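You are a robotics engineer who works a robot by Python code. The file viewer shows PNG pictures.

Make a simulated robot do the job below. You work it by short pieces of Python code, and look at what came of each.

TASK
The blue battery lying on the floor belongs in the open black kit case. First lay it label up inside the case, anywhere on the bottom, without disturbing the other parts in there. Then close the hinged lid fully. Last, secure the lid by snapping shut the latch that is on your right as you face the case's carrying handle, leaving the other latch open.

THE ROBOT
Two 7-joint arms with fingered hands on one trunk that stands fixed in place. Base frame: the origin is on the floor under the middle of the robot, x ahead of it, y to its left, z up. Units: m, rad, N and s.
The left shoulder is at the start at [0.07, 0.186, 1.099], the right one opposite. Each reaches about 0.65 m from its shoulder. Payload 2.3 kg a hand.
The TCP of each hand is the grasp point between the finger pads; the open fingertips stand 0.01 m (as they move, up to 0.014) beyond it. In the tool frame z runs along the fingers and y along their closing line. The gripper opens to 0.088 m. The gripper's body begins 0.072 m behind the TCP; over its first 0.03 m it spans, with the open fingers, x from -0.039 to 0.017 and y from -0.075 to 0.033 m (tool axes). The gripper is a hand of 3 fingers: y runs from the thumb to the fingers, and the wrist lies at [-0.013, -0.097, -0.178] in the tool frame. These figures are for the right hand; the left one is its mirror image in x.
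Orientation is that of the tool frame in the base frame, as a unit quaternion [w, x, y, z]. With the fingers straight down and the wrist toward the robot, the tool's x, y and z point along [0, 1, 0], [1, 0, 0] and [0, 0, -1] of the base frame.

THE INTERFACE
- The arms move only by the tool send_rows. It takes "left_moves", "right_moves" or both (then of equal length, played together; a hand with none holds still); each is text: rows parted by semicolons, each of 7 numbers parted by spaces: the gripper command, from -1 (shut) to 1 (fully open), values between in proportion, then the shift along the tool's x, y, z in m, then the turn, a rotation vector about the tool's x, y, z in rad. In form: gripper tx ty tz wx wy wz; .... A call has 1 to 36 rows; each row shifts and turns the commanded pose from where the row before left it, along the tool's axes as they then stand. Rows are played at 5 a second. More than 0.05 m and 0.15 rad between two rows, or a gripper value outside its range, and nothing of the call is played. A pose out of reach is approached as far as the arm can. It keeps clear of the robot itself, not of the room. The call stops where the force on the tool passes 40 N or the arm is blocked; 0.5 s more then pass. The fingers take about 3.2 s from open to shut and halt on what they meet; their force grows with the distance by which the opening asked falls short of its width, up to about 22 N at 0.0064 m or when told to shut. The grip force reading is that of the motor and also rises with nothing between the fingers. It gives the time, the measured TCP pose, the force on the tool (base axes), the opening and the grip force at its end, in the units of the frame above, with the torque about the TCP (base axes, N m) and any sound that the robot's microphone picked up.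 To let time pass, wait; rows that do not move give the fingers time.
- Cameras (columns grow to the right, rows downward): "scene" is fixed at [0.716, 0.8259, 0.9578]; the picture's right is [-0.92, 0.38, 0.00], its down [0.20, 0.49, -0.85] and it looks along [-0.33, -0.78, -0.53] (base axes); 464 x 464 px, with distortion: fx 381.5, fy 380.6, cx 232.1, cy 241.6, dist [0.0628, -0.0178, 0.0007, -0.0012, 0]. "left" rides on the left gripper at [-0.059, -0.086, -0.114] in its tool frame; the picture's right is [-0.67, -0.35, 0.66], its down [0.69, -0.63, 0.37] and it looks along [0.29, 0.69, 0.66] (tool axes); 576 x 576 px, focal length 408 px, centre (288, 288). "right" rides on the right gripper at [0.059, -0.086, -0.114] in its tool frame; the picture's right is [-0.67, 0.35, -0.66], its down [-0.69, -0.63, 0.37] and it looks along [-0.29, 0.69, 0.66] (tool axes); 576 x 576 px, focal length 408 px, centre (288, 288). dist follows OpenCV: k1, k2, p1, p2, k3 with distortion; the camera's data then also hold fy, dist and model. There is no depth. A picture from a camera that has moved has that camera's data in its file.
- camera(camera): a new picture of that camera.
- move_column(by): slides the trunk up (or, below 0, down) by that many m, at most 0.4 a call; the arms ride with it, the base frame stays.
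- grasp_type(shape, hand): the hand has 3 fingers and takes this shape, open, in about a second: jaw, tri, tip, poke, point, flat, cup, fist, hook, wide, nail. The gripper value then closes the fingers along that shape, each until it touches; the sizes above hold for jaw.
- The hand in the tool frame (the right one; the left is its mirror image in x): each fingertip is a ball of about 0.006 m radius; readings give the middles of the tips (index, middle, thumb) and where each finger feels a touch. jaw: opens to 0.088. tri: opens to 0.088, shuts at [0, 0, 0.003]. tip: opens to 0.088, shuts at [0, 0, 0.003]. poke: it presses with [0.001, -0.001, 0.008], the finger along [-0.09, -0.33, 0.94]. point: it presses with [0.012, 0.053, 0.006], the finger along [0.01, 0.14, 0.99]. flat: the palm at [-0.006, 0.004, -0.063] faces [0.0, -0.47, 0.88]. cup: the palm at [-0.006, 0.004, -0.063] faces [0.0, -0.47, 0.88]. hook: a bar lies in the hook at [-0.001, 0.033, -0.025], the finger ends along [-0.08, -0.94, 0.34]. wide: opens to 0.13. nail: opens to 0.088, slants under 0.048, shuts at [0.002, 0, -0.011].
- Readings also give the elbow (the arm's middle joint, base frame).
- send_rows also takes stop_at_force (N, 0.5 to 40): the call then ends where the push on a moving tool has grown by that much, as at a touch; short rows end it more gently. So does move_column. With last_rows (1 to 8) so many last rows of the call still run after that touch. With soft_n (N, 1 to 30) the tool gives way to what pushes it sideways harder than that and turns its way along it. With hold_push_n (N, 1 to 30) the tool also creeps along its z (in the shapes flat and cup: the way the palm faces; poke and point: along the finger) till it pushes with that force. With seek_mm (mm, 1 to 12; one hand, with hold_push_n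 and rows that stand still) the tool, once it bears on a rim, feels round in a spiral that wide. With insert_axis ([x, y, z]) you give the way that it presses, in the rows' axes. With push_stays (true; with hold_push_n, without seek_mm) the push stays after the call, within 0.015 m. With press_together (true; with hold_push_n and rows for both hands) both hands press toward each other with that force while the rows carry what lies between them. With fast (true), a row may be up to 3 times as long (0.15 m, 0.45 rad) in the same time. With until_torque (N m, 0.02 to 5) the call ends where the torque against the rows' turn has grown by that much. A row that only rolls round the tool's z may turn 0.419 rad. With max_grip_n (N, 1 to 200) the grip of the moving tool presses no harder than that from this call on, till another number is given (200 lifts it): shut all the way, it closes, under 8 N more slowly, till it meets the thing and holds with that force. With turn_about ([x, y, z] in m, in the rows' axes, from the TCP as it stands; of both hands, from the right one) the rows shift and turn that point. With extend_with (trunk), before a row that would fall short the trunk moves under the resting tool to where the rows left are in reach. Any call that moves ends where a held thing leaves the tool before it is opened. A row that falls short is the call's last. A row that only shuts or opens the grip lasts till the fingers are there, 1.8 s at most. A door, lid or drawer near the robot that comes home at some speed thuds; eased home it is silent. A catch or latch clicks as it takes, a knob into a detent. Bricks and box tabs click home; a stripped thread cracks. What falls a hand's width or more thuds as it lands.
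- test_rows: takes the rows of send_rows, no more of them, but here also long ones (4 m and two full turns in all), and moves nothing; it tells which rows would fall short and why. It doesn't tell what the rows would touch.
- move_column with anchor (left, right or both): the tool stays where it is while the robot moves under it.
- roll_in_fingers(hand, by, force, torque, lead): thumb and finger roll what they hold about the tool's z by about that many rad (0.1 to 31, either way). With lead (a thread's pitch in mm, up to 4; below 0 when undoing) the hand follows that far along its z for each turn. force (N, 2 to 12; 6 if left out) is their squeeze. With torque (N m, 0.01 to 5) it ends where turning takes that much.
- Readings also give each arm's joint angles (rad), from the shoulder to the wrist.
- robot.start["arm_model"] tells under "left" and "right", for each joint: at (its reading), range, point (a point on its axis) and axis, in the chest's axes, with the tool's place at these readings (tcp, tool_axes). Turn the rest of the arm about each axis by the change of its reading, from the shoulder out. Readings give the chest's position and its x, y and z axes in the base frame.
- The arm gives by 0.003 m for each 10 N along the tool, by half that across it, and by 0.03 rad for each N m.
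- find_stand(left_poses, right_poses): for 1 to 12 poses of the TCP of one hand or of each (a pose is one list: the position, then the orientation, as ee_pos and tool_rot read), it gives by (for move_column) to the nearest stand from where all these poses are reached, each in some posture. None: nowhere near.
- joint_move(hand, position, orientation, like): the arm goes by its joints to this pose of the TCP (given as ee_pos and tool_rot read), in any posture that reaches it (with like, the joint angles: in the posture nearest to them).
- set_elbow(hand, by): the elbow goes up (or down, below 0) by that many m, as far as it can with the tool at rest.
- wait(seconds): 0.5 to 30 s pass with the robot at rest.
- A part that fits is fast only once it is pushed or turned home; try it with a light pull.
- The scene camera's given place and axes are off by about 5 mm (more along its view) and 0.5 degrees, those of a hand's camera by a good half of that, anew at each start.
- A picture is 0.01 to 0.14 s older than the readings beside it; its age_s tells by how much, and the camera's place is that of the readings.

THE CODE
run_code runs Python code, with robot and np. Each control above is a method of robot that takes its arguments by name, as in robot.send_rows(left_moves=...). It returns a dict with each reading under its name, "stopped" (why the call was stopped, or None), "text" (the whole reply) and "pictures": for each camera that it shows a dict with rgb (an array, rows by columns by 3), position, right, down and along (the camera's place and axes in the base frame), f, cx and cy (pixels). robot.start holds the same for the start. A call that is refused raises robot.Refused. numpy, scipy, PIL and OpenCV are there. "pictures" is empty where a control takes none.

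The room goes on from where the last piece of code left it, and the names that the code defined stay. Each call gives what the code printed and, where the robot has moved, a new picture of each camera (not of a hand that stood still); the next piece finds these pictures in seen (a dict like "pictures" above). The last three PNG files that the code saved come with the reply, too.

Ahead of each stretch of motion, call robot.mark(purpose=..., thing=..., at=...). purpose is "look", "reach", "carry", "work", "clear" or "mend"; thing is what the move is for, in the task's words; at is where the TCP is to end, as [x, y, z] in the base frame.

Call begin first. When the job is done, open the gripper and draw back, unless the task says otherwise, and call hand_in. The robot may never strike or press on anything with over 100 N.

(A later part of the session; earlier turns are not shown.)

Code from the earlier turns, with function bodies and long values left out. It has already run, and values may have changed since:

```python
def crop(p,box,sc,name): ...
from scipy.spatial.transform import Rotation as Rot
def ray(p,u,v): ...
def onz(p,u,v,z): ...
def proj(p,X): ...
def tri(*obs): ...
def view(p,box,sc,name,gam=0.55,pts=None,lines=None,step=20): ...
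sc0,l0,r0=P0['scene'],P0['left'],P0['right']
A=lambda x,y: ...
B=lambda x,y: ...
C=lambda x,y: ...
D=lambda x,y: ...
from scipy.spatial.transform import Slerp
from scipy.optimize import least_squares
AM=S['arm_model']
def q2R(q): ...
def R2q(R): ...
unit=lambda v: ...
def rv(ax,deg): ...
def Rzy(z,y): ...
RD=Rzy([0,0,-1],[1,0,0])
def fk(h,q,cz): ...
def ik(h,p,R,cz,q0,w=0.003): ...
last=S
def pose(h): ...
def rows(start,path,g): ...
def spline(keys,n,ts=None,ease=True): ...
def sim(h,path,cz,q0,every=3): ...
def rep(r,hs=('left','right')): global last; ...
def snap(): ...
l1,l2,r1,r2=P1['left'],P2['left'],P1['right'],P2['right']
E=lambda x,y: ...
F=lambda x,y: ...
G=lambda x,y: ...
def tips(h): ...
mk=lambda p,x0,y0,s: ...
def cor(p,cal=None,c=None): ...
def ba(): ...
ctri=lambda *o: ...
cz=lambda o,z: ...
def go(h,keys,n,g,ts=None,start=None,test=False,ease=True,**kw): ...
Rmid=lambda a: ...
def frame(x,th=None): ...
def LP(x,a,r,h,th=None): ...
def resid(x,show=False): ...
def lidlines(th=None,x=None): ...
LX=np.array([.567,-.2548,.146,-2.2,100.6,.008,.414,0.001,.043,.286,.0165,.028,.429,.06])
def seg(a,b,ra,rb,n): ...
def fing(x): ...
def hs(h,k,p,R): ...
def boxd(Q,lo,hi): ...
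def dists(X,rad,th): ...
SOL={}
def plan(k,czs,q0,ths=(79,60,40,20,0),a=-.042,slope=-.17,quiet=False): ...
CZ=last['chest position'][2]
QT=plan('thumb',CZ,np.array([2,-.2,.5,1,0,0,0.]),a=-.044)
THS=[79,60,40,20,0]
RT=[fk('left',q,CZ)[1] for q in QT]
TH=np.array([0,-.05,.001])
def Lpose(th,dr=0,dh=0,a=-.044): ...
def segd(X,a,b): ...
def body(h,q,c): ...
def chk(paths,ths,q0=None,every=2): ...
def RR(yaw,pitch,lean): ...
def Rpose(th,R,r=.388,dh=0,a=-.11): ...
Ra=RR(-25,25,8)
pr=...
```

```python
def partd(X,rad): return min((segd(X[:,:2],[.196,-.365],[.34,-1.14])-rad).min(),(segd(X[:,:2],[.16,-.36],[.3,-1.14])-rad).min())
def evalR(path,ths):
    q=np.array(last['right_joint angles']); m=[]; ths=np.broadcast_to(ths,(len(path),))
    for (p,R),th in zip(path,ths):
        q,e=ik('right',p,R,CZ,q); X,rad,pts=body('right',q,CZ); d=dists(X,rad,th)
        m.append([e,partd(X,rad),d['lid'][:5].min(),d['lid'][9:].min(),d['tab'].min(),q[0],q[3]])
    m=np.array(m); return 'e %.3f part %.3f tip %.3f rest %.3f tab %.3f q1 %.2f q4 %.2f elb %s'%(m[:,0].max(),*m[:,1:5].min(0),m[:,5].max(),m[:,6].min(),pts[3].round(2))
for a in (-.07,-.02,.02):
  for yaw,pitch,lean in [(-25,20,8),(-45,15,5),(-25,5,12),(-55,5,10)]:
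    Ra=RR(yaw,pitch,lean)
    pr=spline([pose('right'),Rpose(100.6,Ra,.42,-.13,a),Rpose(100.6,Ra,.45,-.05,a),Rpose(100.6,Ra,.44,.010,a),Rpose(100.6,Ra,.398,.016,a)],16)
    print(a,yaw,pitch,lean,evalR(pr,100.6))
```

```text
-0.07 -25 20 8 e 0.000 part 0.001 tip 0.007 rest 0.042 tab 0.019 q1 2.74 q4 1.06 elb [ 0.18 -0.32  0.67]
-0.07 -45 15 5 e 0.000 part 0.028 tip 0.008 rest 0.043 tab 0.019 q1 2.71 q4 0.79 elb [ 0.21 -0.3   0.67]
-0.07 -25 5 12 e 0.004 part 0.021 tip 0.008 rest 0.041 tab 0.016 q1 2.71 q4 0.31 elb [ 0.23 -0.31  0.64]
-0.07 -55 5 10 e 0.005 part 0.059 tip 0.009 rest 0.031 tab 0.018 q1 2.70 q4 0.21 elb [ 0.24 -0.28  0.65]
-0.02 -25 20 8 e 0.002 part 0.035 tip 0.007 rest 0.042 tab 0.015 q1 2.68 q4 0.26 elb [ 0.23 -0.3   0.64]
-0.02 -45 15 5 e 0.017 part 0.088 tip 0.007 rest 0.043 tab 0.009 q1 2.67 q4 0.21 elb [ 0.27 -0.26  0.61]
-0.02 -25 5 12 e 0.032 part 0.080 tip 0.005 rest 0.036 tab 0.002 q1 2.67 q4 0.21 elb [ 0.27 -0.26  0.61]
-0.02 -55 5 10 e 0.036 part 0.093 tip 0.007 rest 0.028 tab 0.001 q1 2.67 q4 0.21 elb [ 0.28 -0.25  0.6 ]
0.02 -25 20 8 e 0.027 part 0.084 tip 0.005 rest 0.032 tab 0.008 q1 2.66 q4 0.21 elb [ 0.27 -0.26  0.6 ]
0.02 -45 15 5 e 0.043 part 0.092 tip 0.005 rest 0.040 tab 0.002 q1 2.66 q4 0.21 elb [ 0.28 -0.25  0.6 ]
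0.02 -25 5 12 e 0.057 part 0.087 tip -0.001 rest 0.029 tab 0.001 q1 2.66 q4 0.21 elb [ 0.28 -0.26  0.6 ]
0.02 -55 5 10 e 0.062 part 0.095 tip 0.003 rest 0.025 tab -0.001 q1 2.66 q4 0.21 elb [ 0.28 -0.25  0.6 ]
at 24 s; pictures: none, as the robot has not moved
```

```python
aR=-.068; Ra=RR(-50,12,6); Rb=RR(5,28,-28)
n=28
pr=spline([pose('right'),Rpose(100.6,Ra,.42,-.13,aR),Rpose(100.6,Ra,.444,-.05,aR-.008),Rpose(100.6,Ra,.434,.008,aR-.008),Rpose(100.6,Ra,.396,.014,aR)],n,ts=[0,.4,.6,.8,1])
print(evalR(pr,100.6))
p0,R0=pose('left'); pe,Re=Lpose(79,.002)
sl=Slerp([0,1],Rot.from_matrix([R0,Re]))
pl=spline([(p0,R0),(p0+[-.005,.008,.10],sl(.03).as_matrix()),(np.array([.47,.03,.33]),sl(.35).as_matrix()),(np.array([.54,-.05,.50]),sl(.8).as_matrix()),(pe,Re)],n,ts=[0,.2,.5,.78,1])
q=chk({'left':pl,'right':pr},100.6,every=3)
def pushpath(ths,dh):
    s=Slerp([0,1],Rot.from_matrix([Ra,Rb])); out=[]
    for th,d in zip(ths,np.broadcast_to(dh,(len(ths),))):
        u=np.clip((100.6-th)/20,0,1); out.append(Rpose(th,s(u).as_matrix(),.396-.004*u,d,aR))
    return out
ths=np.linspace(100,70,16)
chk({'left':[Lpose(min(79,t-1),.002) for t in ths],'right':pushpath(ths,0)},ths,q)
L=rows(pose('left'),pl,np.clip(np.linspace(.4,2,n),0,1)); Rm=rows(pose('right'),pr,1)
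print(robot.test_rows(left_moves=L,right_moves=Rm)['text'])
```

```text
e 0.000 part 0.041 tip 0.006 rest 0.038 tab 0.017 q1 2.72 q4 0.77 elb [ 0.22 -0.29  0.67]
0 101 LR 0.188  | l e0.000 q[ 1.3 -0.1  0.2  1.1 -0.1  0.5  0.1] lid 0.308/0.252 tab 0.504 base -0.079 lat 0.049 | r e0.000 q[ 2.7  0.   0.3  2.2  1.3  0.9 -0.7] lid 0.121/0.069 tab 0.133 base 0.253 lat 0.416 part 0.124
3 101 LR 0.216  | l e0.000 q[ 1.5 -0.1  0.2  1.4 -0.1  0.6  0.1] lid 0.306/0.264 tab 0.485 base -0.052 lat 0.071 | r e0.000 q[ 2.7  0.1  0.4  1.9  1.6  0.9 -1.1] lid 0.122/0.065 tab 0.096 base 0.306 lat 0.465 part 0.108
6 101 LR 0.256  | l e0.000 q[ 1.7 -0.1  0.2  1.7 -0.1  0.7  0.1] lid 0.303/0.278 tab 0.459 base 0.002 lat 0.102 | r e0.000 q[ 2.7  0.1  0.4  1.5  1.8  1.1 -1.6] lid 0.113/0.052 tab 0.068 base 0.364 lat 0.526 part 0.095
9 101 LR 0.292  | l e0.000 q[ 1.9  0.1  0.3  1.8 -0.2  0.6  0.2] lid 0.302/0.298 tab 0.432 base 0.070 lat 0.140 | r e0.000 q[ 2.5  0.2  0.4  1.1  1.9  1.2 -1.9] lid 0.092/0.038 tab 0.045 base 0.397 lat 0.570 part 0.097
12 101 LR 0.292  | l e0.000 q[ 2.1  0.2  0.4  1.9 -0.2  0.5  0.3] lid 0.299/0.305 tab 0.399 base 0.147 lat 0.207 | r e0.000 q[ 2.5  0.2  0.4  0.8  1.9  1.3 -2.1] lid 0.056/0.046 tab 0.034 base 0.397 lat 0.570 part 0.088
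15 101 LR 0.285  | l e0.000 q[ 2.2  0.3  0.5  1.8 -0.1  0.4  0.4] lid 0.288/0.301 tab 0.374 base 0.230 lat 0.292 | r e0.000 q[ 2.5  0.3  0.4  0.8  1.9  1.2 -2.2] lid 0.023/0.057 tab 0.023 base 0.397 lat 0.570 part 0.056
18 101 LR 0.265  | l e0.000 q[ 2.2  0.2  0.7  1.6 -0.   0.3  0.4] lid 0.262/0.284 tab 0.308 base 0.311 lat 0.366 | r e0.000 q[ 2.5  0.4  0.4  0.8  1.8  1.1 -2.3] lid 0.023/0.054 tab 0.020 base 0.397 lat 0.570 part 0.037
21 101 LR 0.215  | l e0.000 q[2.2 0.1 0.7 1.4 0.1 0.3 0.5] lid 0.225/0.253 tab 0.251 base 0.363 lat 0.412 | r e0.000 q[ 2.5  0.5  0.3  0.8  1.8  1.1 -2.2] lid 0.016/0.041 tab 0.026 base 0.397 lat 0.570 part 0.027
24 101 LR 0.144  | l e0.000 q[ 2.2 -0.1  0.7  1.1  0.2  0.2  0.6] lid 0.180/0.210 tab 0.198 base 0.393 lat 0.444 | r e0.000 q[ 2.4  0.5  0.3  0.9  1.8  1.  -2.2] lid 0.010/0.024 tab 0.022 base 0.397 lat 0.570 part 0.025
27 101 LR 0.091  | l e0.000 q[ 2.1 -0.3  0.6  0.8  0.4  0.1  0.6] lid 0.140/0.173 tab 0.156 base 0.401 lat 0.451 | r e0.000 q[ 2.4  0.5  0.3  0.9  1.8  1.  -2.1] lid 0.006/0.010 tab 0.017 base 0.397 lat 0.570 part 0.025
0 100 LR 0.081  | l e0.000 q[ 2.1 -0.3  0.6  0.8  0.4  0.1  0.6] lid 0.136/0.169 tab 0.152 base 0.401 lat 0.451 | r e0.000 q[ 2.5  0.5  0.3  1.   1.8  1.  -2.1] lid -0.006/0.008 tab 0.005 base 0.395 lat 0.570 part 0.026
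2 96 LR 0.088  | l e0.000 q[ 2.1 -0.3  0.6  0.8  0.4  0.1  0.6] lid 0.108/0.140 tab 0.124 base 0.401 lat 0.451 | r e0.000 q[ 2.6  0.6  0.3  1.2  1.7  0.8 -2.1] lid -0.003/0.008 tab 0.012 base 0.394 lat 0.570 part 0.003
4 92 LR 0.089  | l e0.000 q[ 2.1 -0.3  0.6  0.8  0.4  0.1  0.6] lid 0.079/0.111 tab 0.095 base 0.401 lat 0.451 | r e0.000 q[ 2.7  0.7  0.4  1.3  1.7  0.7 -2.1] lid 0.000/0.010 tab 0.018 base 0.393 lat 0.570 part -0.011
6 88 LR 0.083  | l e0.000 q[ 2.1 -0.3  0.6  0.8  0.4  0.1  0.6] lid 0.050/0.083 tab 0.066 base 0.401 lat 0.451 | r e0.000 q[ 2.7  0.8  0.5  1.4  1.8  0.6 -2.2] lid 0.001/0.012 tab 0.018 base 0.391 lat 0.570 part -0.023
8 84 LR 0.073  | l e0.000 q[ 2.1 -0.3  0.6  0.8  0.4  0.1  0.6] lid 0.022/0.055 tab 0.037 base 0.401 lat 0.451 | r e0.000 q[ 2.6  0.9  0.6  1.5  1.8  0.5 -2.3] lid 0.001/0.016 tab 0.019 base 0.390 lat 0.570 part -0.031
10 80 LR 0.049  | l e0.000 q[ 2.1 -0.3  0.6  0.8  0.4  0.1  0.6] lid 0.003/0.029 tab 0.007 base 0.401 lat 0.451 | r e0.000 q[ 2.5  1.   0.7  1.5  2.   0.4 -2.5] lid 0.001/0.020 tab 0.019 base 0.389 lat 0.570 part -0.027
12 76 LR 0.049  | l e0.000 q[ 2.2 -0.2  0.7  1.   0.3  0.2  0.6] lid 0.003/0.029 tab 0.007 base 0.398 lat 0.454 | r e0.000 q[ 2.6  0.9  0.6  1.6  1.9  0.3 -2.3] lid 0.001/0.022 tab 0.019 base 0.386 lat 0.552 part -0.022
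14 72 LR 0.049  | l e0.000 q[ 2.2 -0.1  0.7  1.1  0.3  0.1  0.6] lid 0.003/0.028 tab 0.007 base 0.386 lat 0.443 | r e0.000 q[ 2.6  0.7  0.4  1.6  1.8  0.1 -2. ] lid 0.001/0.024 tab 0.019 base 0.382 lat 0.531 part -0.014
15 70 LR 0.049  | l e0.000 q[ 2.2 -0.1  0.7  1.1  0.3  0.1  0.6] lid 0.003/0.028 tab 0.007 base 0.378 lat 0.436 | r e0.000 q[ 2.6  0.7  0.5  1.6  1.4  0.2 -1.7] lid 0.001/0.025 tab 0.019 base 0.380 lat 0.520 part -0.016
every row is in reach
left fingertips at the last pose, as now bent (base frame): [[0.591, -0.165, 0.574], [0.591, -0.161, 0.56], [0.55, -0.177, 0.565]]
right fingertips at the last pose, as now bent (base frame): [[0.56, -0.455, 0.551], [0.55, -0.465, 0.551], [0.494, -0.386, 0.524]]
at 24 s; pictures: scene
```

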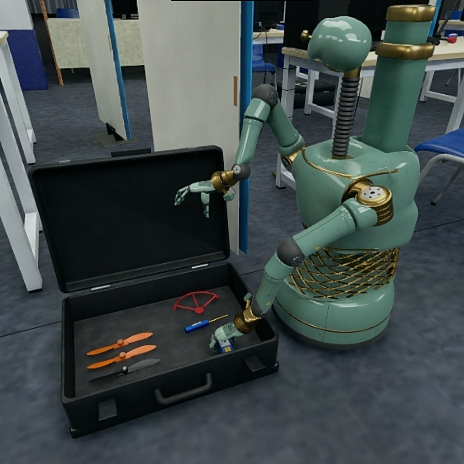

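```python
aR=-.085; Ra=RR(-35,18,5); Rb=RR(0,25,-20)
pj,Rj=Rpose(100.6,Ra,.446,-.04,aR)
lo_,hi_=np.array(AM['right']['range']).T
def ikel(h,p,R,q0,ey):
    def f(q):
        a,b,pts=fk(h,q,CZ); return np.r_[a-p,0.2*Rot.from_matrix(b@R.T).as_rotvec(),.2*(pts[3][1]-ey)]
    return least_squares(f,q0,bounds=(lo_,hi_)).x
qnow=np.array(last['right_joint angles'])
for ey in (-.20,-.175):
    qj=ikel('right',pj,Rj,np.array([2.5,0,0,1,1.3,1,-2]),ey); print(qj)
    pth=[fk('right',qnow+(qj-qnow)*t,CZ)[:2] for t in np.linspace(0,1,9)]
    for t in np.linspace(0,1,9):
        X,rad,pts=body('right',qnow+(qj-qnow)*t,CZ); d=dists(X,rad,100.6); print(X[0].round(3),d['lid'].min().round(3),d['tab'].min().round(3),round(partd(X,rad),3))
    pr=spline([(pj,Rj),Rpose(100.6,Ra,.434,.008,aR),Rpose(100.6,Ra,.394,.014,aR)],8)
    def pushpath(ths,dh):
        s=Slerp([0,1],Rot.from_matrix([Ra,Rb])); out=[]
        for th,d in zip(ths,np.broadcast_to(dh,(len(ths),))):
            u=np.clip((100.6-th)/21,0,1)**1.3; out.append(Rpose(th,s(u).as_matrix(),.394,d,aR))
        return out
    ths=np.r_[[100.6]*8,np.linspace(100,70,16)]
    chk({'left':[Lpose(min(78,t-1),.002) for t in ths],'right':pr+pushpath(ths[8:],0)},ths,{'left':QT[0],'right':qj},every=3)
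```

```text
[ 2.669   0.0458 -0.4101  1.1668  2.8623  0.5664 -2.7207]
[ 0.386 -0.163  0.392] 0.07 0.147 0.141
[ 0.395 -0.196  0.402] 0.034 0.113 0.139
[ 0.403 -0.222  0.415] 0.005 0.085 0.137
[ 0.411 -0.243  0.431] -0.017 0.059 0.134
[ 0.422 -0.261  0.451] -0.029 0.031 0.131
[ 0.436 -0.28   0.476] -0.029 -0.0 0.128
[ 0.451 -0.299  0.505] -0.017 -0.01 0.124
[ 0.466 -0.321  0.541] -0.002 0.011 0.118
[ 0.479 -0.343  0.582] 0.026 0.025 0.111
0 101 LR 0.105  | l e0.000 q[ 2.1 -0.2  0.8  0.9  0.7  0.2  0. ] lid 0.147/0.180 tab 0.163 base 0.401 lat 0.446 | r e0.000 q[ 2.7  0.1 -0.4  1.1  2.8  0.6 -2.7] lid 0.027/0.058 tab 0.025 base 0.397 lat 0.570 part 0.085
3 101 LR 0.132  | l e0.000 q[ 2.1 -0.2  0.8  0.9  0.7  0.2  0. ] lid 0.147/0.180 tab 0.163 base 0.401 lat 0.446 | r e0.000 q[ 2.6  0.2 -0.4  1.1  2.8  0.5 -2.8] lid 0.021/0.048 tab 0.033 base 0.397 lat 0.570 part 0.062
6 101 LR 0.115  | l e0.000 q[ 2.1 -0.2  0.8  0.9  0.7  0.2  0. ] lid 0.147/0.180 tab 0.163 base 0.401 lat 0.446 | r e0.000 q[ 2.6  0.2 -0.4  1.3  2.8  0.4 -2.7] lid 0.007/0.015 tab 0.028 base 0.397 lat 0.570 part 0.068
9 98 LR 0.098  | l e0.000 q[ 2.1 -0.2  0.8  0.9  0.7  0.2  0. ] lid 0.129/0.161 tab 0.145 base 0.401 lat 0.446 | r e0.000 q[ 2.7  0.1 -0.4  1.4  2.8  0.3 -2.7] lid -0.007/0.006 tab 0.022 base 0.393 lat 0.570 part 0.082
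12 92 LR 0.085  | l e0.000 q[ 2.1 -0.2  0.8  0.9  0.7  0.2  0. ] lid 0.086/0.118 tab 0.103 base 0.401 lat 0.446 | r e0.000 q[ 2.8  0.2 -0.3  1.5  2.8  0.3 -2.8] lid -0.002/0.008 tab 0.028 base 0.393 lat 0.570 part 0.069
15 86 LR 0.072  | l e0.000 q[ 2.1 -0.2  0.8  0.9  0.7  0.2  0. ] lid 0.043/0.075 tab 0.059 base 0.401 lat 0.446 | r e0.000 q[ 2.8  0.3 -0.1  1.5  2.8  0.2 -2.9] lid 0.001/0.012 tab 0.028 base 0.392 lat 0.570 part 0.043
18 80 LR 0.062  | l e0.000 q[ 2.1 -0.2  0.8  0.9  0.7  0.2  0. ] lid 0.004/0.036 tab 0.015 base 0.401 lat 0.446 | r e0.000 q[ 2.8  0.5  0.1  1.6  2.8  0.2 -3. ] lid 0.001/0.017 tab 0.028 base 0.391 lat 0.570 part 0.007
21 74 LR 0.057  | l e0.000 q[ 2.1 -0.1  0.9  1.   0.7  0.2  0.1] lid 0.003/0.029 tab 0.007 base 0.394 lat 0.448 | r e0.000 q[ 2.8  0.4  0.1  1.6  2.8  0.1 -2.9] lid 0.001/0.020 tab 0.028 base 0.387 lat 0.539 part 0.036
23 70 LR 0.057  | l e0.000 q[2.1 0.  0.8 1.1 0.7 0.2 0.1] lid 0.003/0.028 tab 0.007 base 0.378 lat 0.436 | r e0.000 q[ 2.8  0.3  0.1  1.7  2.8  0.1 -2.8] lid 0.001/0.021 tab 0.028 base 0.381 lat 0.518 part 0.056
[ 2.67    0.0366 -0.4157  1.1769  2.8623  0.5589 -2.713 ]
[ 0.386 -0.163  0.392] 0.07 0.147 0.141
[ 0.395 -0.196  0.401] 0.034 0.113 0.139
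[ 0.402 -0.222  0.414] 0.005 0.085 0.137
[ 0.411 -0.243  0.43 ] -0.017 0.059 0.135
[ 0.422 -0.261  0.45 ] -0.029 0.031 0.132
[ 0.435 -0.28   0.475] -0.029 0.001 0.129
[ 0.45  -0.299  0.505] -0.017 -0.011 0.126
[ 0.465 -0.32   0.54 ] -0.001 0.01 0.119
[ 0.478 -0.343  0.582] 0.025 0.025 0.112
0 101 LR 0.105  | l e0.000 q[ 2.1 -0.2  0.8  0.9  0.7  0.2  0. ] lid 0.147/0.180 tab 0.163 base 0.401 lat 0.446 | r e0.000 q[ 2.7  0.1 -0.4  1.1  2.8  0.6 -2.7] lid 0.027/0.058 tab 0.025 base 0.397 lat 0.570 part 0.085
3 101 LR 0.132  | l e0.000 q[ 2.1 -0.2  0.8  0.9  0.7  0.2  0. ] lid 0.147/0.180 tab 0.163 base 0.401 lat 0.446 | r e0.000 q[ 2.6  0.2 -0.4  1.1  2.8  0.5 -2.8] lid 0.021/0.048 tab 0.033 base 0.397 lat 0.570 part 0.063
6 101 LR 0.115  | l e0.000 q[ 2.1 -0.2  0.8  0.9  0.7  0.2  0. ] lid 0.147/0.180 tab 0.163 base 0.401 lat 0.446 | r e0.000 q[ 2.6  0.2 -0.5  1.3  2.8  0.3 -2.7] lid 0.007/0.015 tab 0.028 base 0.397 lat 0.570 part 0.069
9 98 LR 0.098  | l e0.000 q[ 2.1 -0.2  0.8  0.9  0.7  0.2  0. ] lid 0.129/0.161 tab 0.145 base 0.401 lat 0.446 | r e0.000 q[ 2.7  0.1 -0.4  1.4  2.8  0.3 -2.7] lid -0.007/0.006 tab 0.022 base 0.393 lat 0.570 part 0.083
12 92 LR 0.085  | l e0.000 q[ 2.1 -0.2  0.8  0.9  0.7  0.2  0. ] lid 0.086/0.118 tab 0.103 base 0.401 lat 0.446 | r e0.000 q[ 2.8  0.2 -0.3  1.5  2.8  0.3 -2.8] lid -0.002/0.008 tab 0.028 base 0.393 lat 0.570 part 0.069
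15 86 LR 0.072  | l e0.000 q[ 2.1 -0.2  0.8  0.9  0.7  0.2  0. ] lid 0.043/0.075 tab 0.059 base 0.401 lat 0.446 | r e0.000 q[ 2.8  0.3 -0.1  1.5  2.8  0.2 -2.9] lid 0.001/0.012 tab 0.028 base 0.392 lat 0.570 part 0.043
18 80 LR 0.062  | l e0.000 q[ 2.1 -0.2  0.8  0.9  0.7  0.2  0. ] lid 0.004/0.036 tab 0.015 base 0.401 lat 0.446 | r e0.000 q[ 2.8  0.5  0.1  1.6  2.8  0.2 -3. ] lid 0.001/0.017 tab 0.028 base 0.391 lat 0.570 part 0.007
21 74 LR 0.057  | l e0.000 q[ 2.1 -0.1  0.9  1.   0.7  0.2  0.1] lid 0.003/0.029 tab 0.007 base 0.394 lat 0.448 | r e0.000 q[ 2.8  0.4  0.1  1.6  2.8  0.1 -2.9] lid 0.001/0.020 tab 0.028 base 0.387 lat 0.539 part 0.036
23 70 LR 0.057  | l e0.000 q[2.1 0.  0.8 1.1 0.7 0.2 0.1] lid 0.003/0.028 tab 0.007 base 0.378 lat 0.436 | r e0.000 q[ 2.8  0.3  0.1  1.7  2.8  0.1 -2.8] lid 0.001/0.021 tab 0.028 base 0.381 lat 0.518 part 0.056
at 24 s; pictures: none, as the robot has not moved
```

```python
LB={t:body('left',ik('left',*Lpose(t,.002),CZ,QT[0])[0],CZ) for t in (76,72,68)}
def trial(aR,A_,B_,C_):
    Ra,Rb,Rc=RR(*A_),RR(*B_),RR(*C_)
    pr=spline([pose('right'),Rpose(100.6,Ra,.42,-.13,aR),Rpose(100.6,Ra,.444,-.05,aR-.012),Rpose(100.6,Ra,.432,.008,aR-.012),Rpose(100.6,Ra,.396,.013,aR)],12,ts=[0,.4,.6,.8,1])
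    s=Slerp([69,80,100.6],Rot.from_matrix([Rc,Rb,Ra])); ths=[100.6]*12+[97,93,89,85,80,77,73,69]
    pr+=[Rpose(t,s(t).as_matrix(),.394,0,aR) for t in ths[12:]]
    q=qnow.copy(); m=[]
    for (p,R),th in zip(pr,ths):
        q,e=ik('right',p,R,CZ,q); X,rad,pts=body('right',q,CZ); d=dists(X,rad,th); Lb=LB[min(76,int(th-1))]
        dd=(np.linalg.norm(Lb[0][:,None]-X,axis=2)-Lb[1][:,None]-rad).min() if th<100 else 1
        m.append([-e,partd(X,rad),dd,d['lid'][9:].min(),q[3]])
    m=np.array(m); return m[:12,1].min().round(3),m[12:,1].min().round(3),m.min(0).round(3)
for aR,A_ in [(-.06,(-50,15,5)),(-.05,(-60,22,5)),(-.07,(-65,15,12))]:
    for B_,C_ in [((0,10,-5),(10,15,-15)),((25,15,5),(25,15,-10)),((-20,10,-15),(-10,15,-20)),((-50,5,-25),(-40,10,-28))]:
        print(aR,A_,B_,*trial(aR,A_,B_,C_))
```

```text
-0.06 (-50, 15, 5) (0, 10, -5) 0.04 0.033 [-0.     0.033  0.037 -0.004  0.846]
-0.06 (-50, 15, 5) (25, 15, 5) 0.04 0.01 [-0.026  0.01   0.034 -0.001  0.846]
-0.06 (-50, 15, 5) (-20, 10, -15) 0.04 0.041 [-0.     0.04   0.039  0.023  0.846]
-0.06 (-50, 15, 5) (-50, 5, -25) 0.04 0.053 [-0.     0.04   0.045  0.041  0.393]
-0.05 (-60, 22, 5) (0, 10, -5) 0.063 0.042 [-0.     0.042  0.037 -0.004  0.773]
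-0.05 (-60, 22, 5) (25, 15, 5) 0.063 0.016 [-0.03   0.016  0.028 -0.     0.773]
-0.05 (-60, 22, 5) (-20, 10, -15) 0.063 0.051 [-0.     0.051  0.041  0.023  0.773]
-0.05 (-60, 22, 5) (-50, 5, -25) 0.063 0.072 [-0.005  0.063  0.043  0.026  0.212]
-0.07 (-65, 15, 12) (0, 10, -5) 0.066 0.024 [-0.     0.024  0.038 -0.004  0.812]
-0.07 (-65, 15, 12) (25, 15, 5) 0.066 0.004 [-0.022  0.004  0.041  0.     0.812]
-0.07 (-65, 15, 12) (-20, 10, -15) 0.066 0.034 [-0.     0.034  0.038  0.023  0.812]
-0.07 (-65, 15, 12) (-50, 5, -25) 0.066 0.069 [-0.     0.066  0.049  0.044  0.648]
at 24 s; pictures: none, as the robot has not moved
```

```python
robot.mark(purpose='clear',thing='blue battery',at=[.424,.051,.056])
r=robot.send_rows(left_moves='0.3 0 0 0 0 0 0',max_grip_n=200); rep(r,['left'])
aR=-.07; Ra,Rb,Rc=RR(-62,15,10),RR(-52,6,-24),RR(-45,8,-28)
n=28
pr=spline([pose('right'),Rpose(100.6,Ra,.424,-.14,aR-.005),Rpose(100.6,Ra,.444,-.05,aR-.012),Rpose(100.6,Ra,.433,.009,aR-.012),Rpose(100.6,Ra,.396,.016,aR-.003)],n,ts=[0,.4,.6,.8,1])
p0,R0=pose('left'); pe,Re=Lpose(77,.002)
sl=Slerp([0,1],Rot.from_matrix([R0,Re]))
pl=spline([(p0,R0),(p0+[-.003,.008,.10],sl(.02).as_matrix()),(np.array([.47,.04,.32]),sl(.35).as_matrix()),(np.array([.54,-.03,.49]),sl(.8).as_matrix()),(pe,Re)],n,ts=[0,.22,.5,.78,1])
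q=chk({'left':pl,'right':pr},100.6,every=3)
L=rows(pose('left'),pl,np.clip(np.linspace(.35,2,n),0,1)); Rm=rows(pose('right'),pr,1)
print(robot.test_rows(left_moves=L,right_moves=Rm)['text'])
```

```text
t 25.5 stopped None chest [0.0021, -0.0014, 0.5276] {'left_mean force': [0.16, -0.35, -0.04], 'right_mean force': [-0.22, 0.27, 0.18], "left joints allow a turn about the tool's z of": [0.349, -0.349]}
left [0.424, 0.0512, 0.0564] [0.09, 0.714, 0.688, -0.093] F [0.6, 0.1, -0.2] w 0.0575 0.1 elb [0.2751, 0.1521, 0.4264] q [1.204, -0.122, 0.161, 1.033, -0.091, 0.49, 0.134]
0 101 LR 0.187  | l e0.000 q[ 1.3 -0.1  0.2  1.1 -0.1  0.5  0.1] lid 0.308/0.251 tab 0.504 base -0.080 lat 0.048 | r e0.000 q[ 2.7  0.   0.3  2.2  1.3  0.9 -0.7] lid 0.123/0.070 tab 0.133 base 0.254 lat 0.415 part 0.127
3 101 LR 0.210  | l e0.000 q[ 1.4 -0.1  0.2  1.4 -0.1  0.6  0.1] lid 0.306/0.262 tab 0.487 base -0.058 lat 0.067 | r e0.000 q[ 2.7  0.1  0.4  1.9  1.6  1.  -1.1] lid 0.128/0.069 tab 0.099 base 0.312 lat 0.463 part 0.117
6 101 LR 0.246  | l e0.000 q[ 1.6 -0.1  0.2  1.6 -0.1  0.6  0.1] lid 0.303/0.275 tab 0.462 base -0.009 lat 0.099 | r e0.000 q[ 2.7  0.1  0.4  1.5  1.8  1.2 -1.5] lid 0.123/0.057 tab 0.074 base 0.373 lat 0.523 part 0.115
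9 101 LR 0.292  | l e0.000 q[ 1.9  0.1  0.3  1.8 -0.2  0.6  0.2] lid 0.303/0.297 tab 0.437 base 0.058 lat 0.131 | r e0.000 q[ 2.5  0.   0.4  1.   1.9  1.4 -1.7] lid 0.103/0.056 tab 0.058 base 0.397 lat 0.570 part 0.120
12 101 LR 0.292  | l e0.000 q[ 2.1  0.2  0.4  1.9 -0.2  0.5  0.3] lid 0.305/0.311 tab 0.407 base 0.137 lat 0.194 | r e0.000 q[ 2.5  0.1  0.3  0.9  1.8  1.4 -1.8] lid 0.064/0.061 tab 0.049 base 0.397 lat 0.570 part 0.111
15 101 LR 0.290  | l e0.000 q[ 2.2  0.3  0.5  1.8 -0.2  0.4  0.4] lid 0.300/0.313 tab 0.386 base 0.220 lat 0.277 | r e0.000 q[ 2.5  0.2  0.3  0.9  1.8  1.3 -1.9] lid 0.024/0.056 tab 0.027 base 0.397 lat 0.570 part 0.075
18 101 LR 0.275  | l e0.000 q[ 2.2  0.3  0.6  1.7 -0.1  0.3  0.5] lid 0.278/0.300 tab 0.328 base 0.302 lat 0.353 | r e0.000 q[ 2.5  0.3  0.2  0.9  1.7  1.2 -1.9] lid 0.022/0.052 tab 0.024 base 0.397 lat 0.570 part 0.052
21 101 LR 0.223  | l e0.000 q[2.2 0.2 0.7 1.5 0.  0.3 0.5] lid 0.244/0.271 tab 0.272 base 0.355 lat 0.400 | r e0.000 q[ 2.5  0.4  0.2  1.   1.7  1.1 -1.9] lid 0.016/0.038 tab 0.029 base 0.397 lat 0.570 part 0.043
24 101 LR 0.149  | l e0.000 q[ 2.2 -0.1  0.7  1.2  0.2  0.2  0.6] lid 0.196/0.227 tab 0.216 base 0.389 lat 0.436 | r e0.000 q[ 2.5  0.4  0.2  1.   1.7  1.1 -1.8] lid 0.010/0.022 tab 0.022 base 0.397 lat 0.570 part 0.043
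27 101 LR 0.093  | l e0.000 q[ 2.2 -0.3  0.6  0.9  0.3  0.2  0.6] lid 0.154/0.187 tab 0.170 base 0.400 lat 0.453 | r e0.000 q[ 2.4  0.4  0.2  1.   1.7  1.1 -1.8] lid 0.006/0.008 tab 0.016 base 0.397 lat 0.570 part 0.044
every row is in reach
left fingertips at the last pose, as now bent (base frame): [[0.607, -0.146, 0.571], [0.607, -0.142, 0.556], [0.54, -0.166, 0.561]]
right fingertips at the last pose, as now bent (base frame): [[0.538, -0.465, 0.562], [0.527, -0.472, 0.563], [0.489, -0.388, 0.524]]
at 26 s; pictures: scene, left
```

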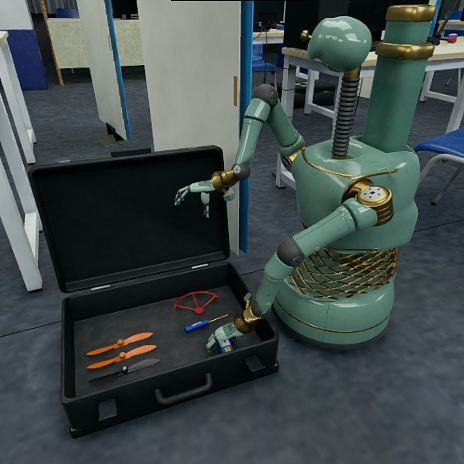

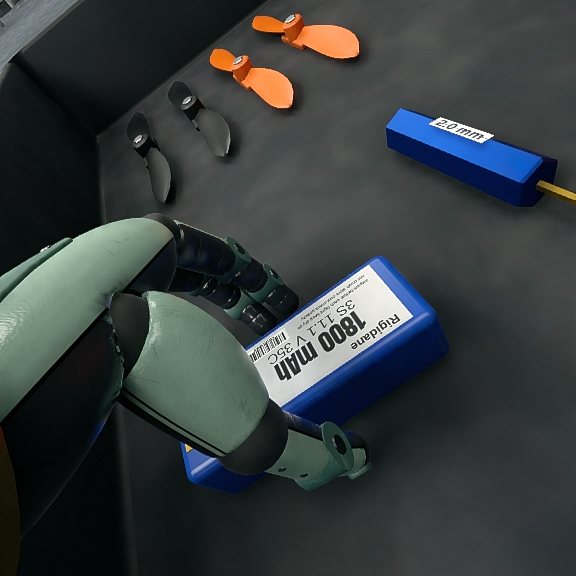

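```python
robot.mark(purpose='reach',thing='hinged lid',at=pr[-1][0].tolist())
r=robot.send_rows(left_moves=L,right_moves=Rm); rep(r); cmd={'left':pl[-1],'right':pr[-1]}
P6=snap()
def lidco(X,th): o,R=frame(LX,th); return (np.array(X)-o)@R
print(cmd['left'][0],cmd['right'][0]); print(lidco(tips('left')[2],77),lidco(tips('right')[2],100.6))
view(cor(P6['scene'],c='scene'),(60,50,300,230),4,'a.png',pts=tips('left')+tips('right'))
```

```text
t 32.3 stopped None chest [0.003, -0.0018, 0.5298] {"left joints allow a turn about the tool's z of": [0.524, 0.0], "right joints allow a turn about the tool's z of": [0.524, -0.873]}
left [0.5726, -0.149, 0.5635] [0.508, 0.486, 0.629, -0.332] F [0.0, -0.7, 0.3] w 0.0859 0.1 elb [0.2612, 0.1204, 0.6415] q [2.18, -0.244, 0.658, 0.993, 0.321, 0.206, 0.63]
right [0.5122, -0.4266, 0.5451] [0.21, 0.947, 0.243, 0.01] F [-0.8, 0.7, -0.1] w 0.0877 0.2 elb [0.2193, -0.2675, 0.6843] q [2.485, 0.363, 0.133, 1.093, 1.682, 1.059, -1.756]
[ 0.5735 -0.1522  0.5645] [ 0.5113 -0.429   0.5442]
[-0.0445  0.4222  0.0077] [-0.0723  0.3969  0.0637]
at 32 s; pictures: scene, right, left, a.png
```

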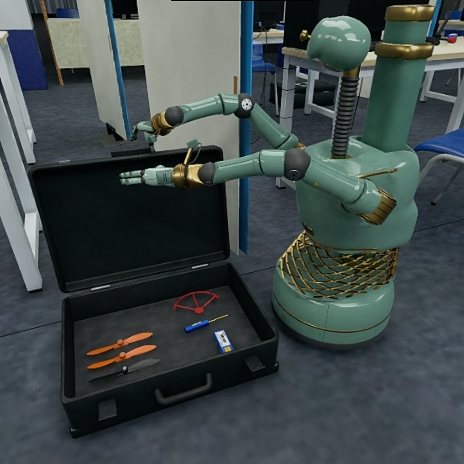

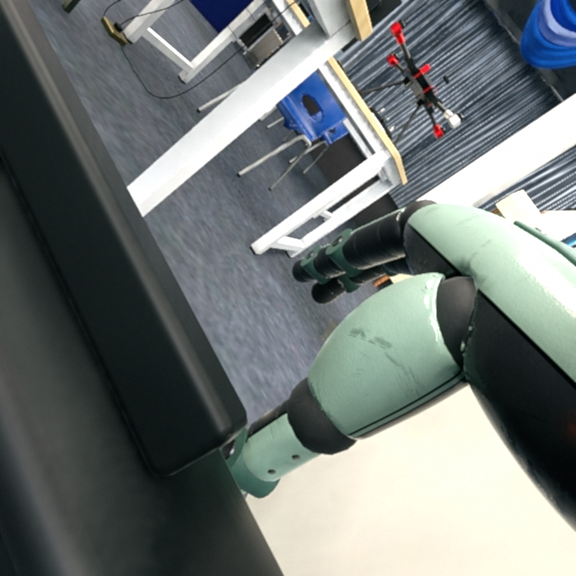

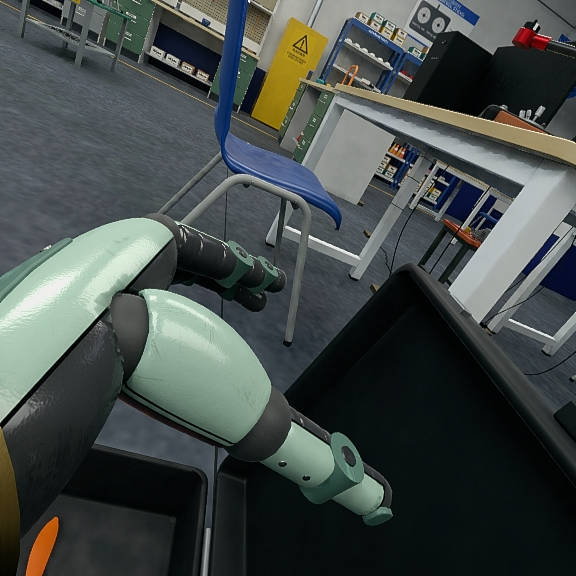

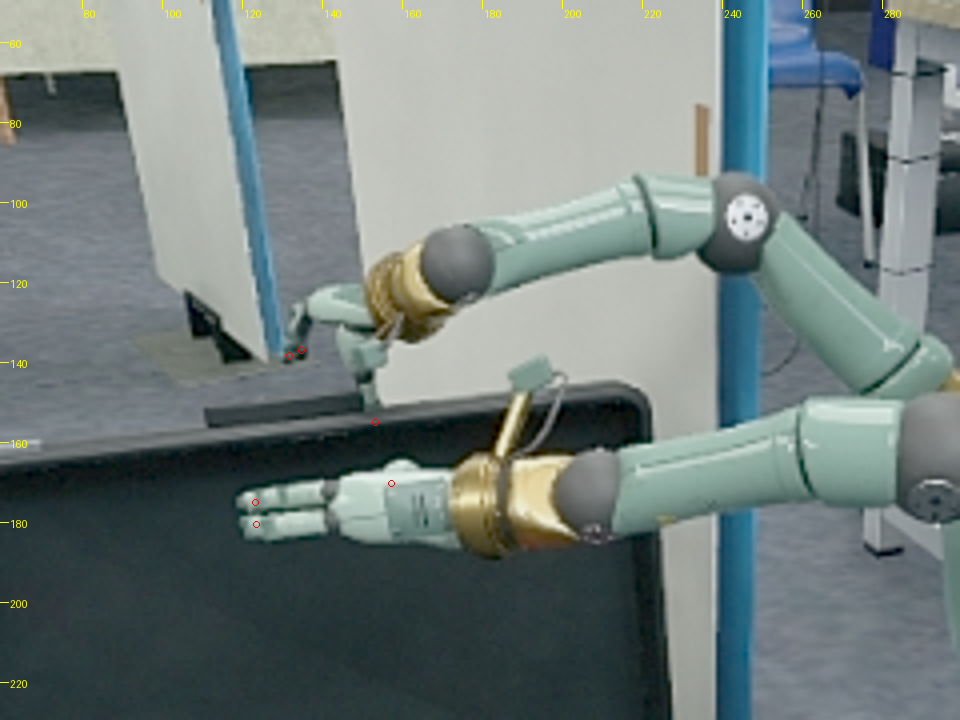

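```python
def snap():
    P={c:robot.camera(camera=c)['pictures'][c] for c in ('scene','left','right')}
    for c in P: P[c]['cam']=c
    return P
for c in P6: P6[c]['cam']=c
def near(th,a0=-.09):
    x=LX; Ls=lidlines(th)[2:]
    for h in (x[7],x[8]): Ls.append([LP(x,a,x[6],h,th) for a in (a0,0,.1,.286)])
    return Ls
view(cor(P6['right']),(0,0,576,576),1.7,'a.png',lines=near(100.6),step=50)
view(cor(P6['left']),(280,240,576,576),3,'b.png',lines=near(100.6),pts=tips('left'))
```

```text
at 32 s; pictures: a.png, b.png
```

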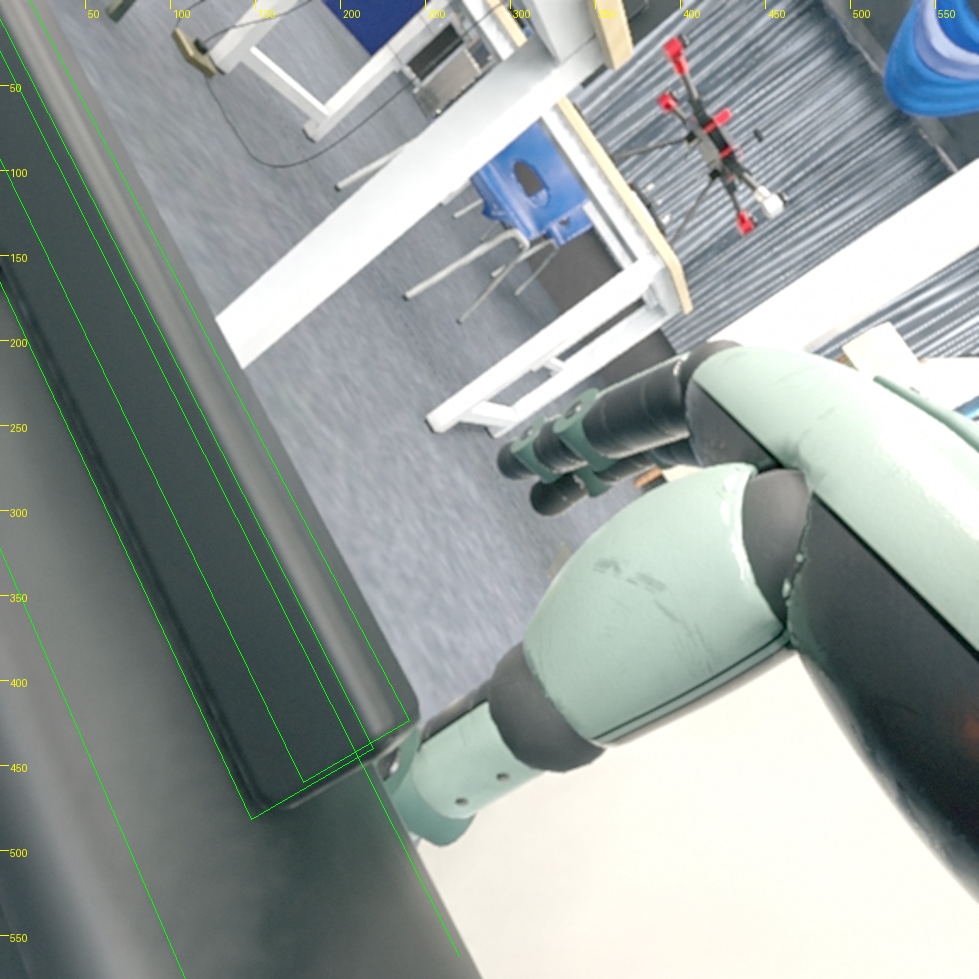

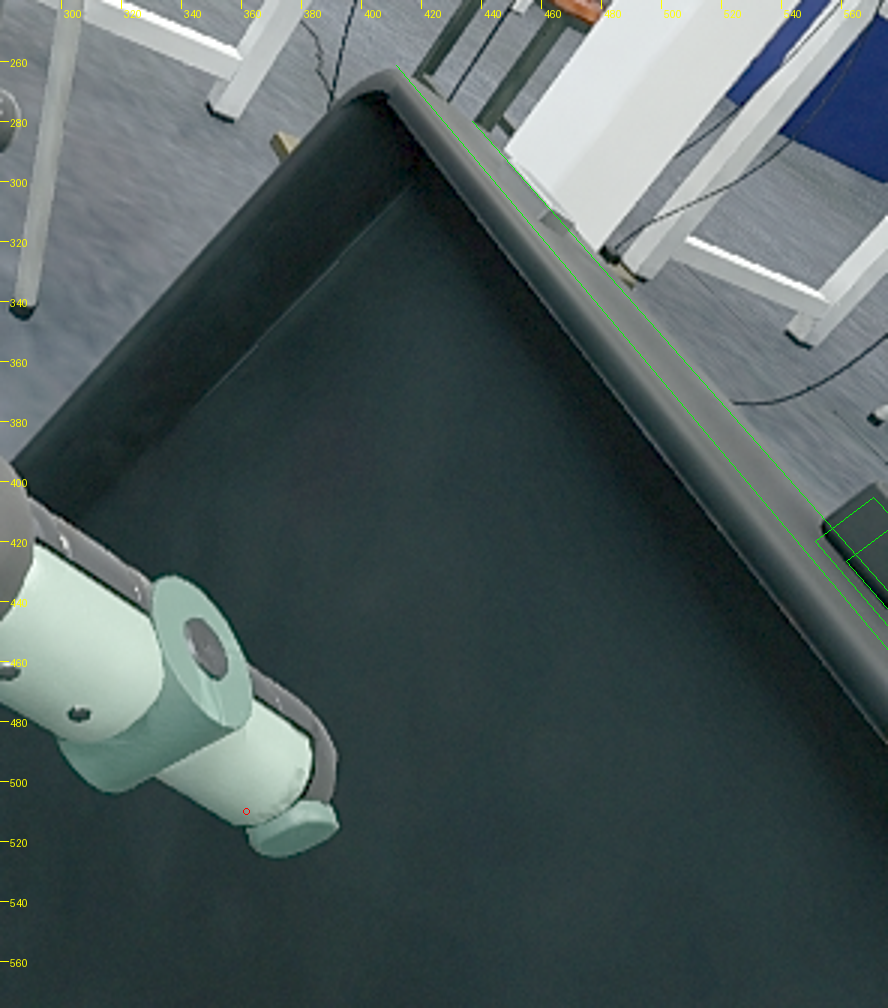

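```python
print(last['left_fingertips'])
sR=Slerp([60,69,80,100.6,103],Rot.from_matrix([Rc,Rc,Rb,Ra,Ra]))
Rp_=lambda t,dh=0.002:Rpose(t,sR(t).as_matrix(),.395,dh,aR)
def both(pl,pr,gl=1,gr=1,st=None,**kw):
    st=st or cmd; L=rows(st['left'],pl,gl); Rm=rows(st['right'],pr,gr)
    t=robot.test_rows(left_moves=L,right_moves=Rm)['text']
    if 'every row is in reach' not in t: print(t); return None
    r=robot.send_rows(left_moves=L,right_moves=Rm,**kw); rep(r); cmd['left']=pl[-1]; cmd['right']=pr[-1]; return r
ths=np.array([102,101.2,100.2,98.8,97,95,93,91,89.3,88,87.2])
pr=[Rp_(t,np.interp(t,[88,100],[.001,.005])) for t in ths]
pl=[Lpose(t,.001) for t in np.linspace(77.3,80,len(ths))]
chk({'left':pl,'right':pr},np.minimum(ths,100.6),every=5)
robot.mark(purpose='work',thing='hinged lid',at=pr[-1][0].tolist())
r=both(pl,pr)
P7=snap()
print(lidco(tips('left')[2],80),lidco(tips('right')[2],87.2))
view(cor(P7['left']),(280,240,576,576),3,'b.png',lines=near(87.2),pts=tips('left'))
```

```text
[[-0.0047, 0.0478, 0.0029], [0.0091, 0.0504, 0.0034], [0.0002, -0.0498, 0.0016]]
0 101 LR 0.088  | l e0.000 q[ 2.1 -0.3  0.6  0.9  0.3  0.2  0.6] lid 0.151/0.184 tab 0.168 base 0.399 lat 0.454 | r e0.000 q[ 2.4  0.4  0.1  1.   1.7  1.1 -1.8] lid 0.004/0.005 tab 0.013 base 0.396 lat 0.571 part 0.050
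5 95 LR 0.075  | l e0.000 q[ 2.1 -0.3  0.6  0.8  0.4  0.2  0.6] lid 0.103/0.135 tab 0.119 base 0.400 lat 0.452 | r e0.000 q[ 2.4  0.4  0.3  0.9  1.9  1.2 -1.9] lid -0.001/0.009 tab 0.014 base 0.394 lat 0.571 part 0.052
10 87 LR 0.080  | l e0.000 q[ 2.1 -0.4  0.6  0.8  0.5  0.1  0.5] lid 0.037/0.070 tab 0.053 base 0.402 lat 0.451 | r e0.000 q[ 2.4  0.4  0.5  0.8  2.1  1.3 -2.1] lid 0.002/0.015 tab 0.020 base 0.393 lat 0.571 part 0.057
t 35.0 stopped None chest [0.003, -0.0021, 0.5298] {'right_touch': [None, None, [0.0023, -0.0578, 0.005]], "left joints allow a turn about the tool's z of": [0.524, 0.0], "right joints allow a turn about the tool's z of": [0.175, -0.873]}
left [0.5731, -0.1735, 0.5687] [0.515, 0.495, 0.619, -0.326] F [0.6, -0.3, -0.6] w 0.0859 0.0 elb [0.2561, 0.092, 0.6251] q [2.15, -0.361, 0.585, 0.84, 0.4, 0.162, 0.632]
right [0.5247, -0.3251, 0.5448] [-0.024, 0.954, 0.293, 0.06] F [-1.0, -2.2, -0.2] w 0.0881 0.1 elb [0.2318, -0.2599, 0.673] q [2.396, 0.374, 0.473, 0.785, 2.063, 1.281, -2.046]
[-0.0431  0.4215  0.0099] [-0.0691  0.3965  0.0513]
at 35 s; pictures: scene, right, left, b.png
```

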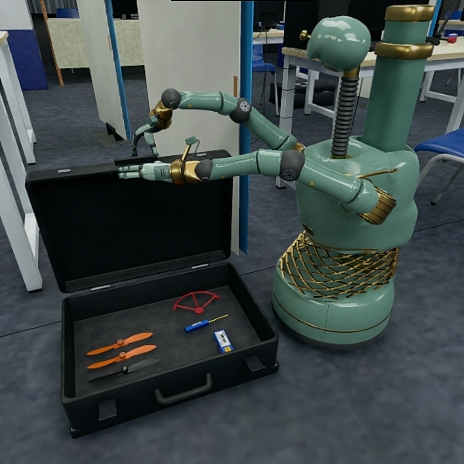

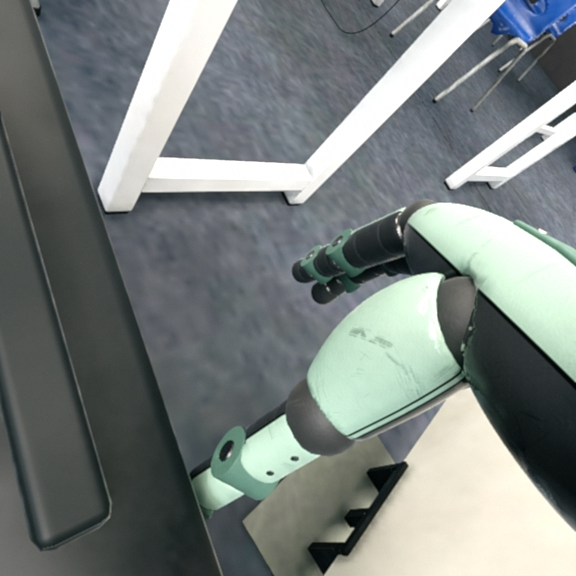

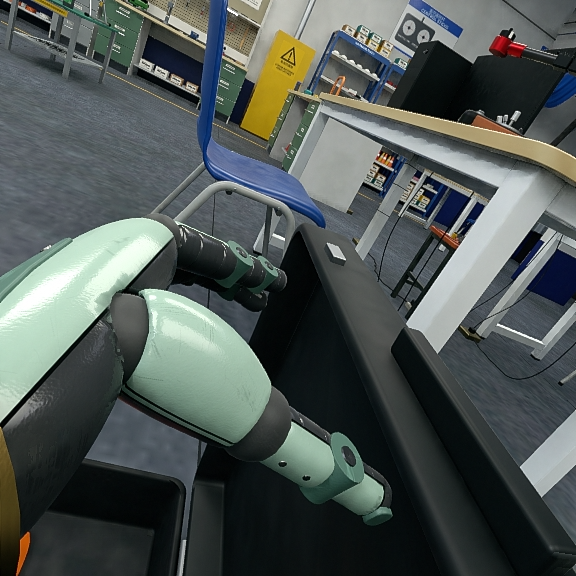

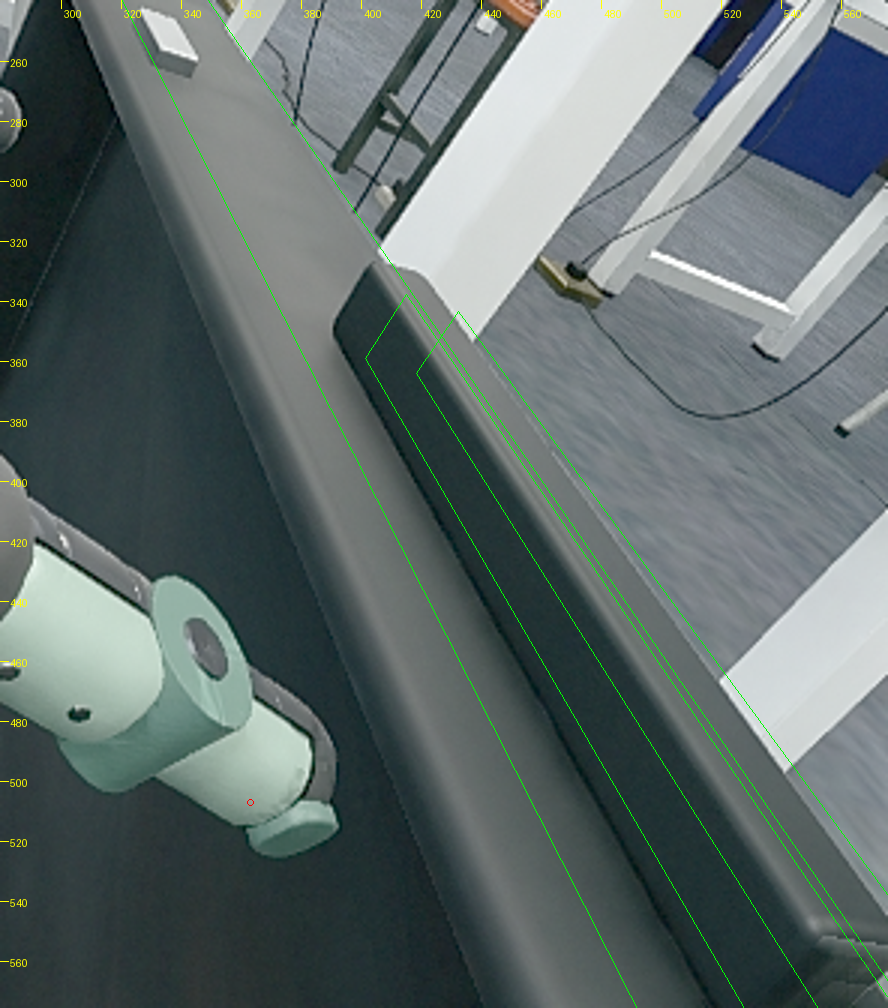

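```python
l7,r7=P7['left'],P7['right']; U=mk(l7,280,240,3)
X,e=ctri(U(815,925),(r7,38,549)); print(X,e,lidco(X,87.2))
def onplane(o,th,ax,val):
    og,d=ray(cor(o[0]),o[1],o[2]); oo,R=frame(LX,th); a=(og-oo)@R; b=d@R; return a+b*(val-a[ax])/b[ax]
for th in (87.2,86.8):
  print([onplane(o,th,2,.0165) for o in (U(815,925),U(374,260),U(333,333),U(705,1000))])
print(onplane(U(815,925),87.2,0,-.06),onplane(U(374,260),87.2,0,.06),onplane(U(333,333),87.2,0,.06))
p,R=pose('left'); c=cor(l7); print((l7['position']-p)@R, l7['along']@R,l7['right']@R)
T=tips('left')[2]; og,d=ray(c,372,497); Tv=og+d*((T-og)@d); print((Tv-p)@R,lidco(Tv,80))
view(cor(r7),(0,100,300,576),2,'a.png',lines=near(87.2),pts=tips('right'))
```

```text
[ 0.5094 -0.238   0.5796] [array([6.7, 6. ]), array([-9.3, -7.7])] [-0.0582  0.4338  0.0066]
[array([-0.0512,  0.4268,  0.0165]), array([0.074 , 0.4274, 0.0165]), array([0.0728, 0.4104, 0.0165]), array([-0.0493,  0.4101,  0.0165])]
[array([-0.0527,  0.4286,  0.0165]), array([0.0696, 0.4292, 0.0165]), array([0.0686, 0.4124, 0.0165]), array([-0.0508,  0.4121,  0.0165])]
[-0.06    0.4378 -0.001 ] [0.06   0.4334 0.0069] [0.06   0.4171 0.0077]
[-0.0591 -0.0859 -0.1141] [0.2857 0.6947 0.6602] [-0.6704 -0.3474  0.6557]
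[-0.0031 -0.0487  0.003 ] [-0.0416  0.4241  0.0121]
at 35 s; pictures: a.png
```

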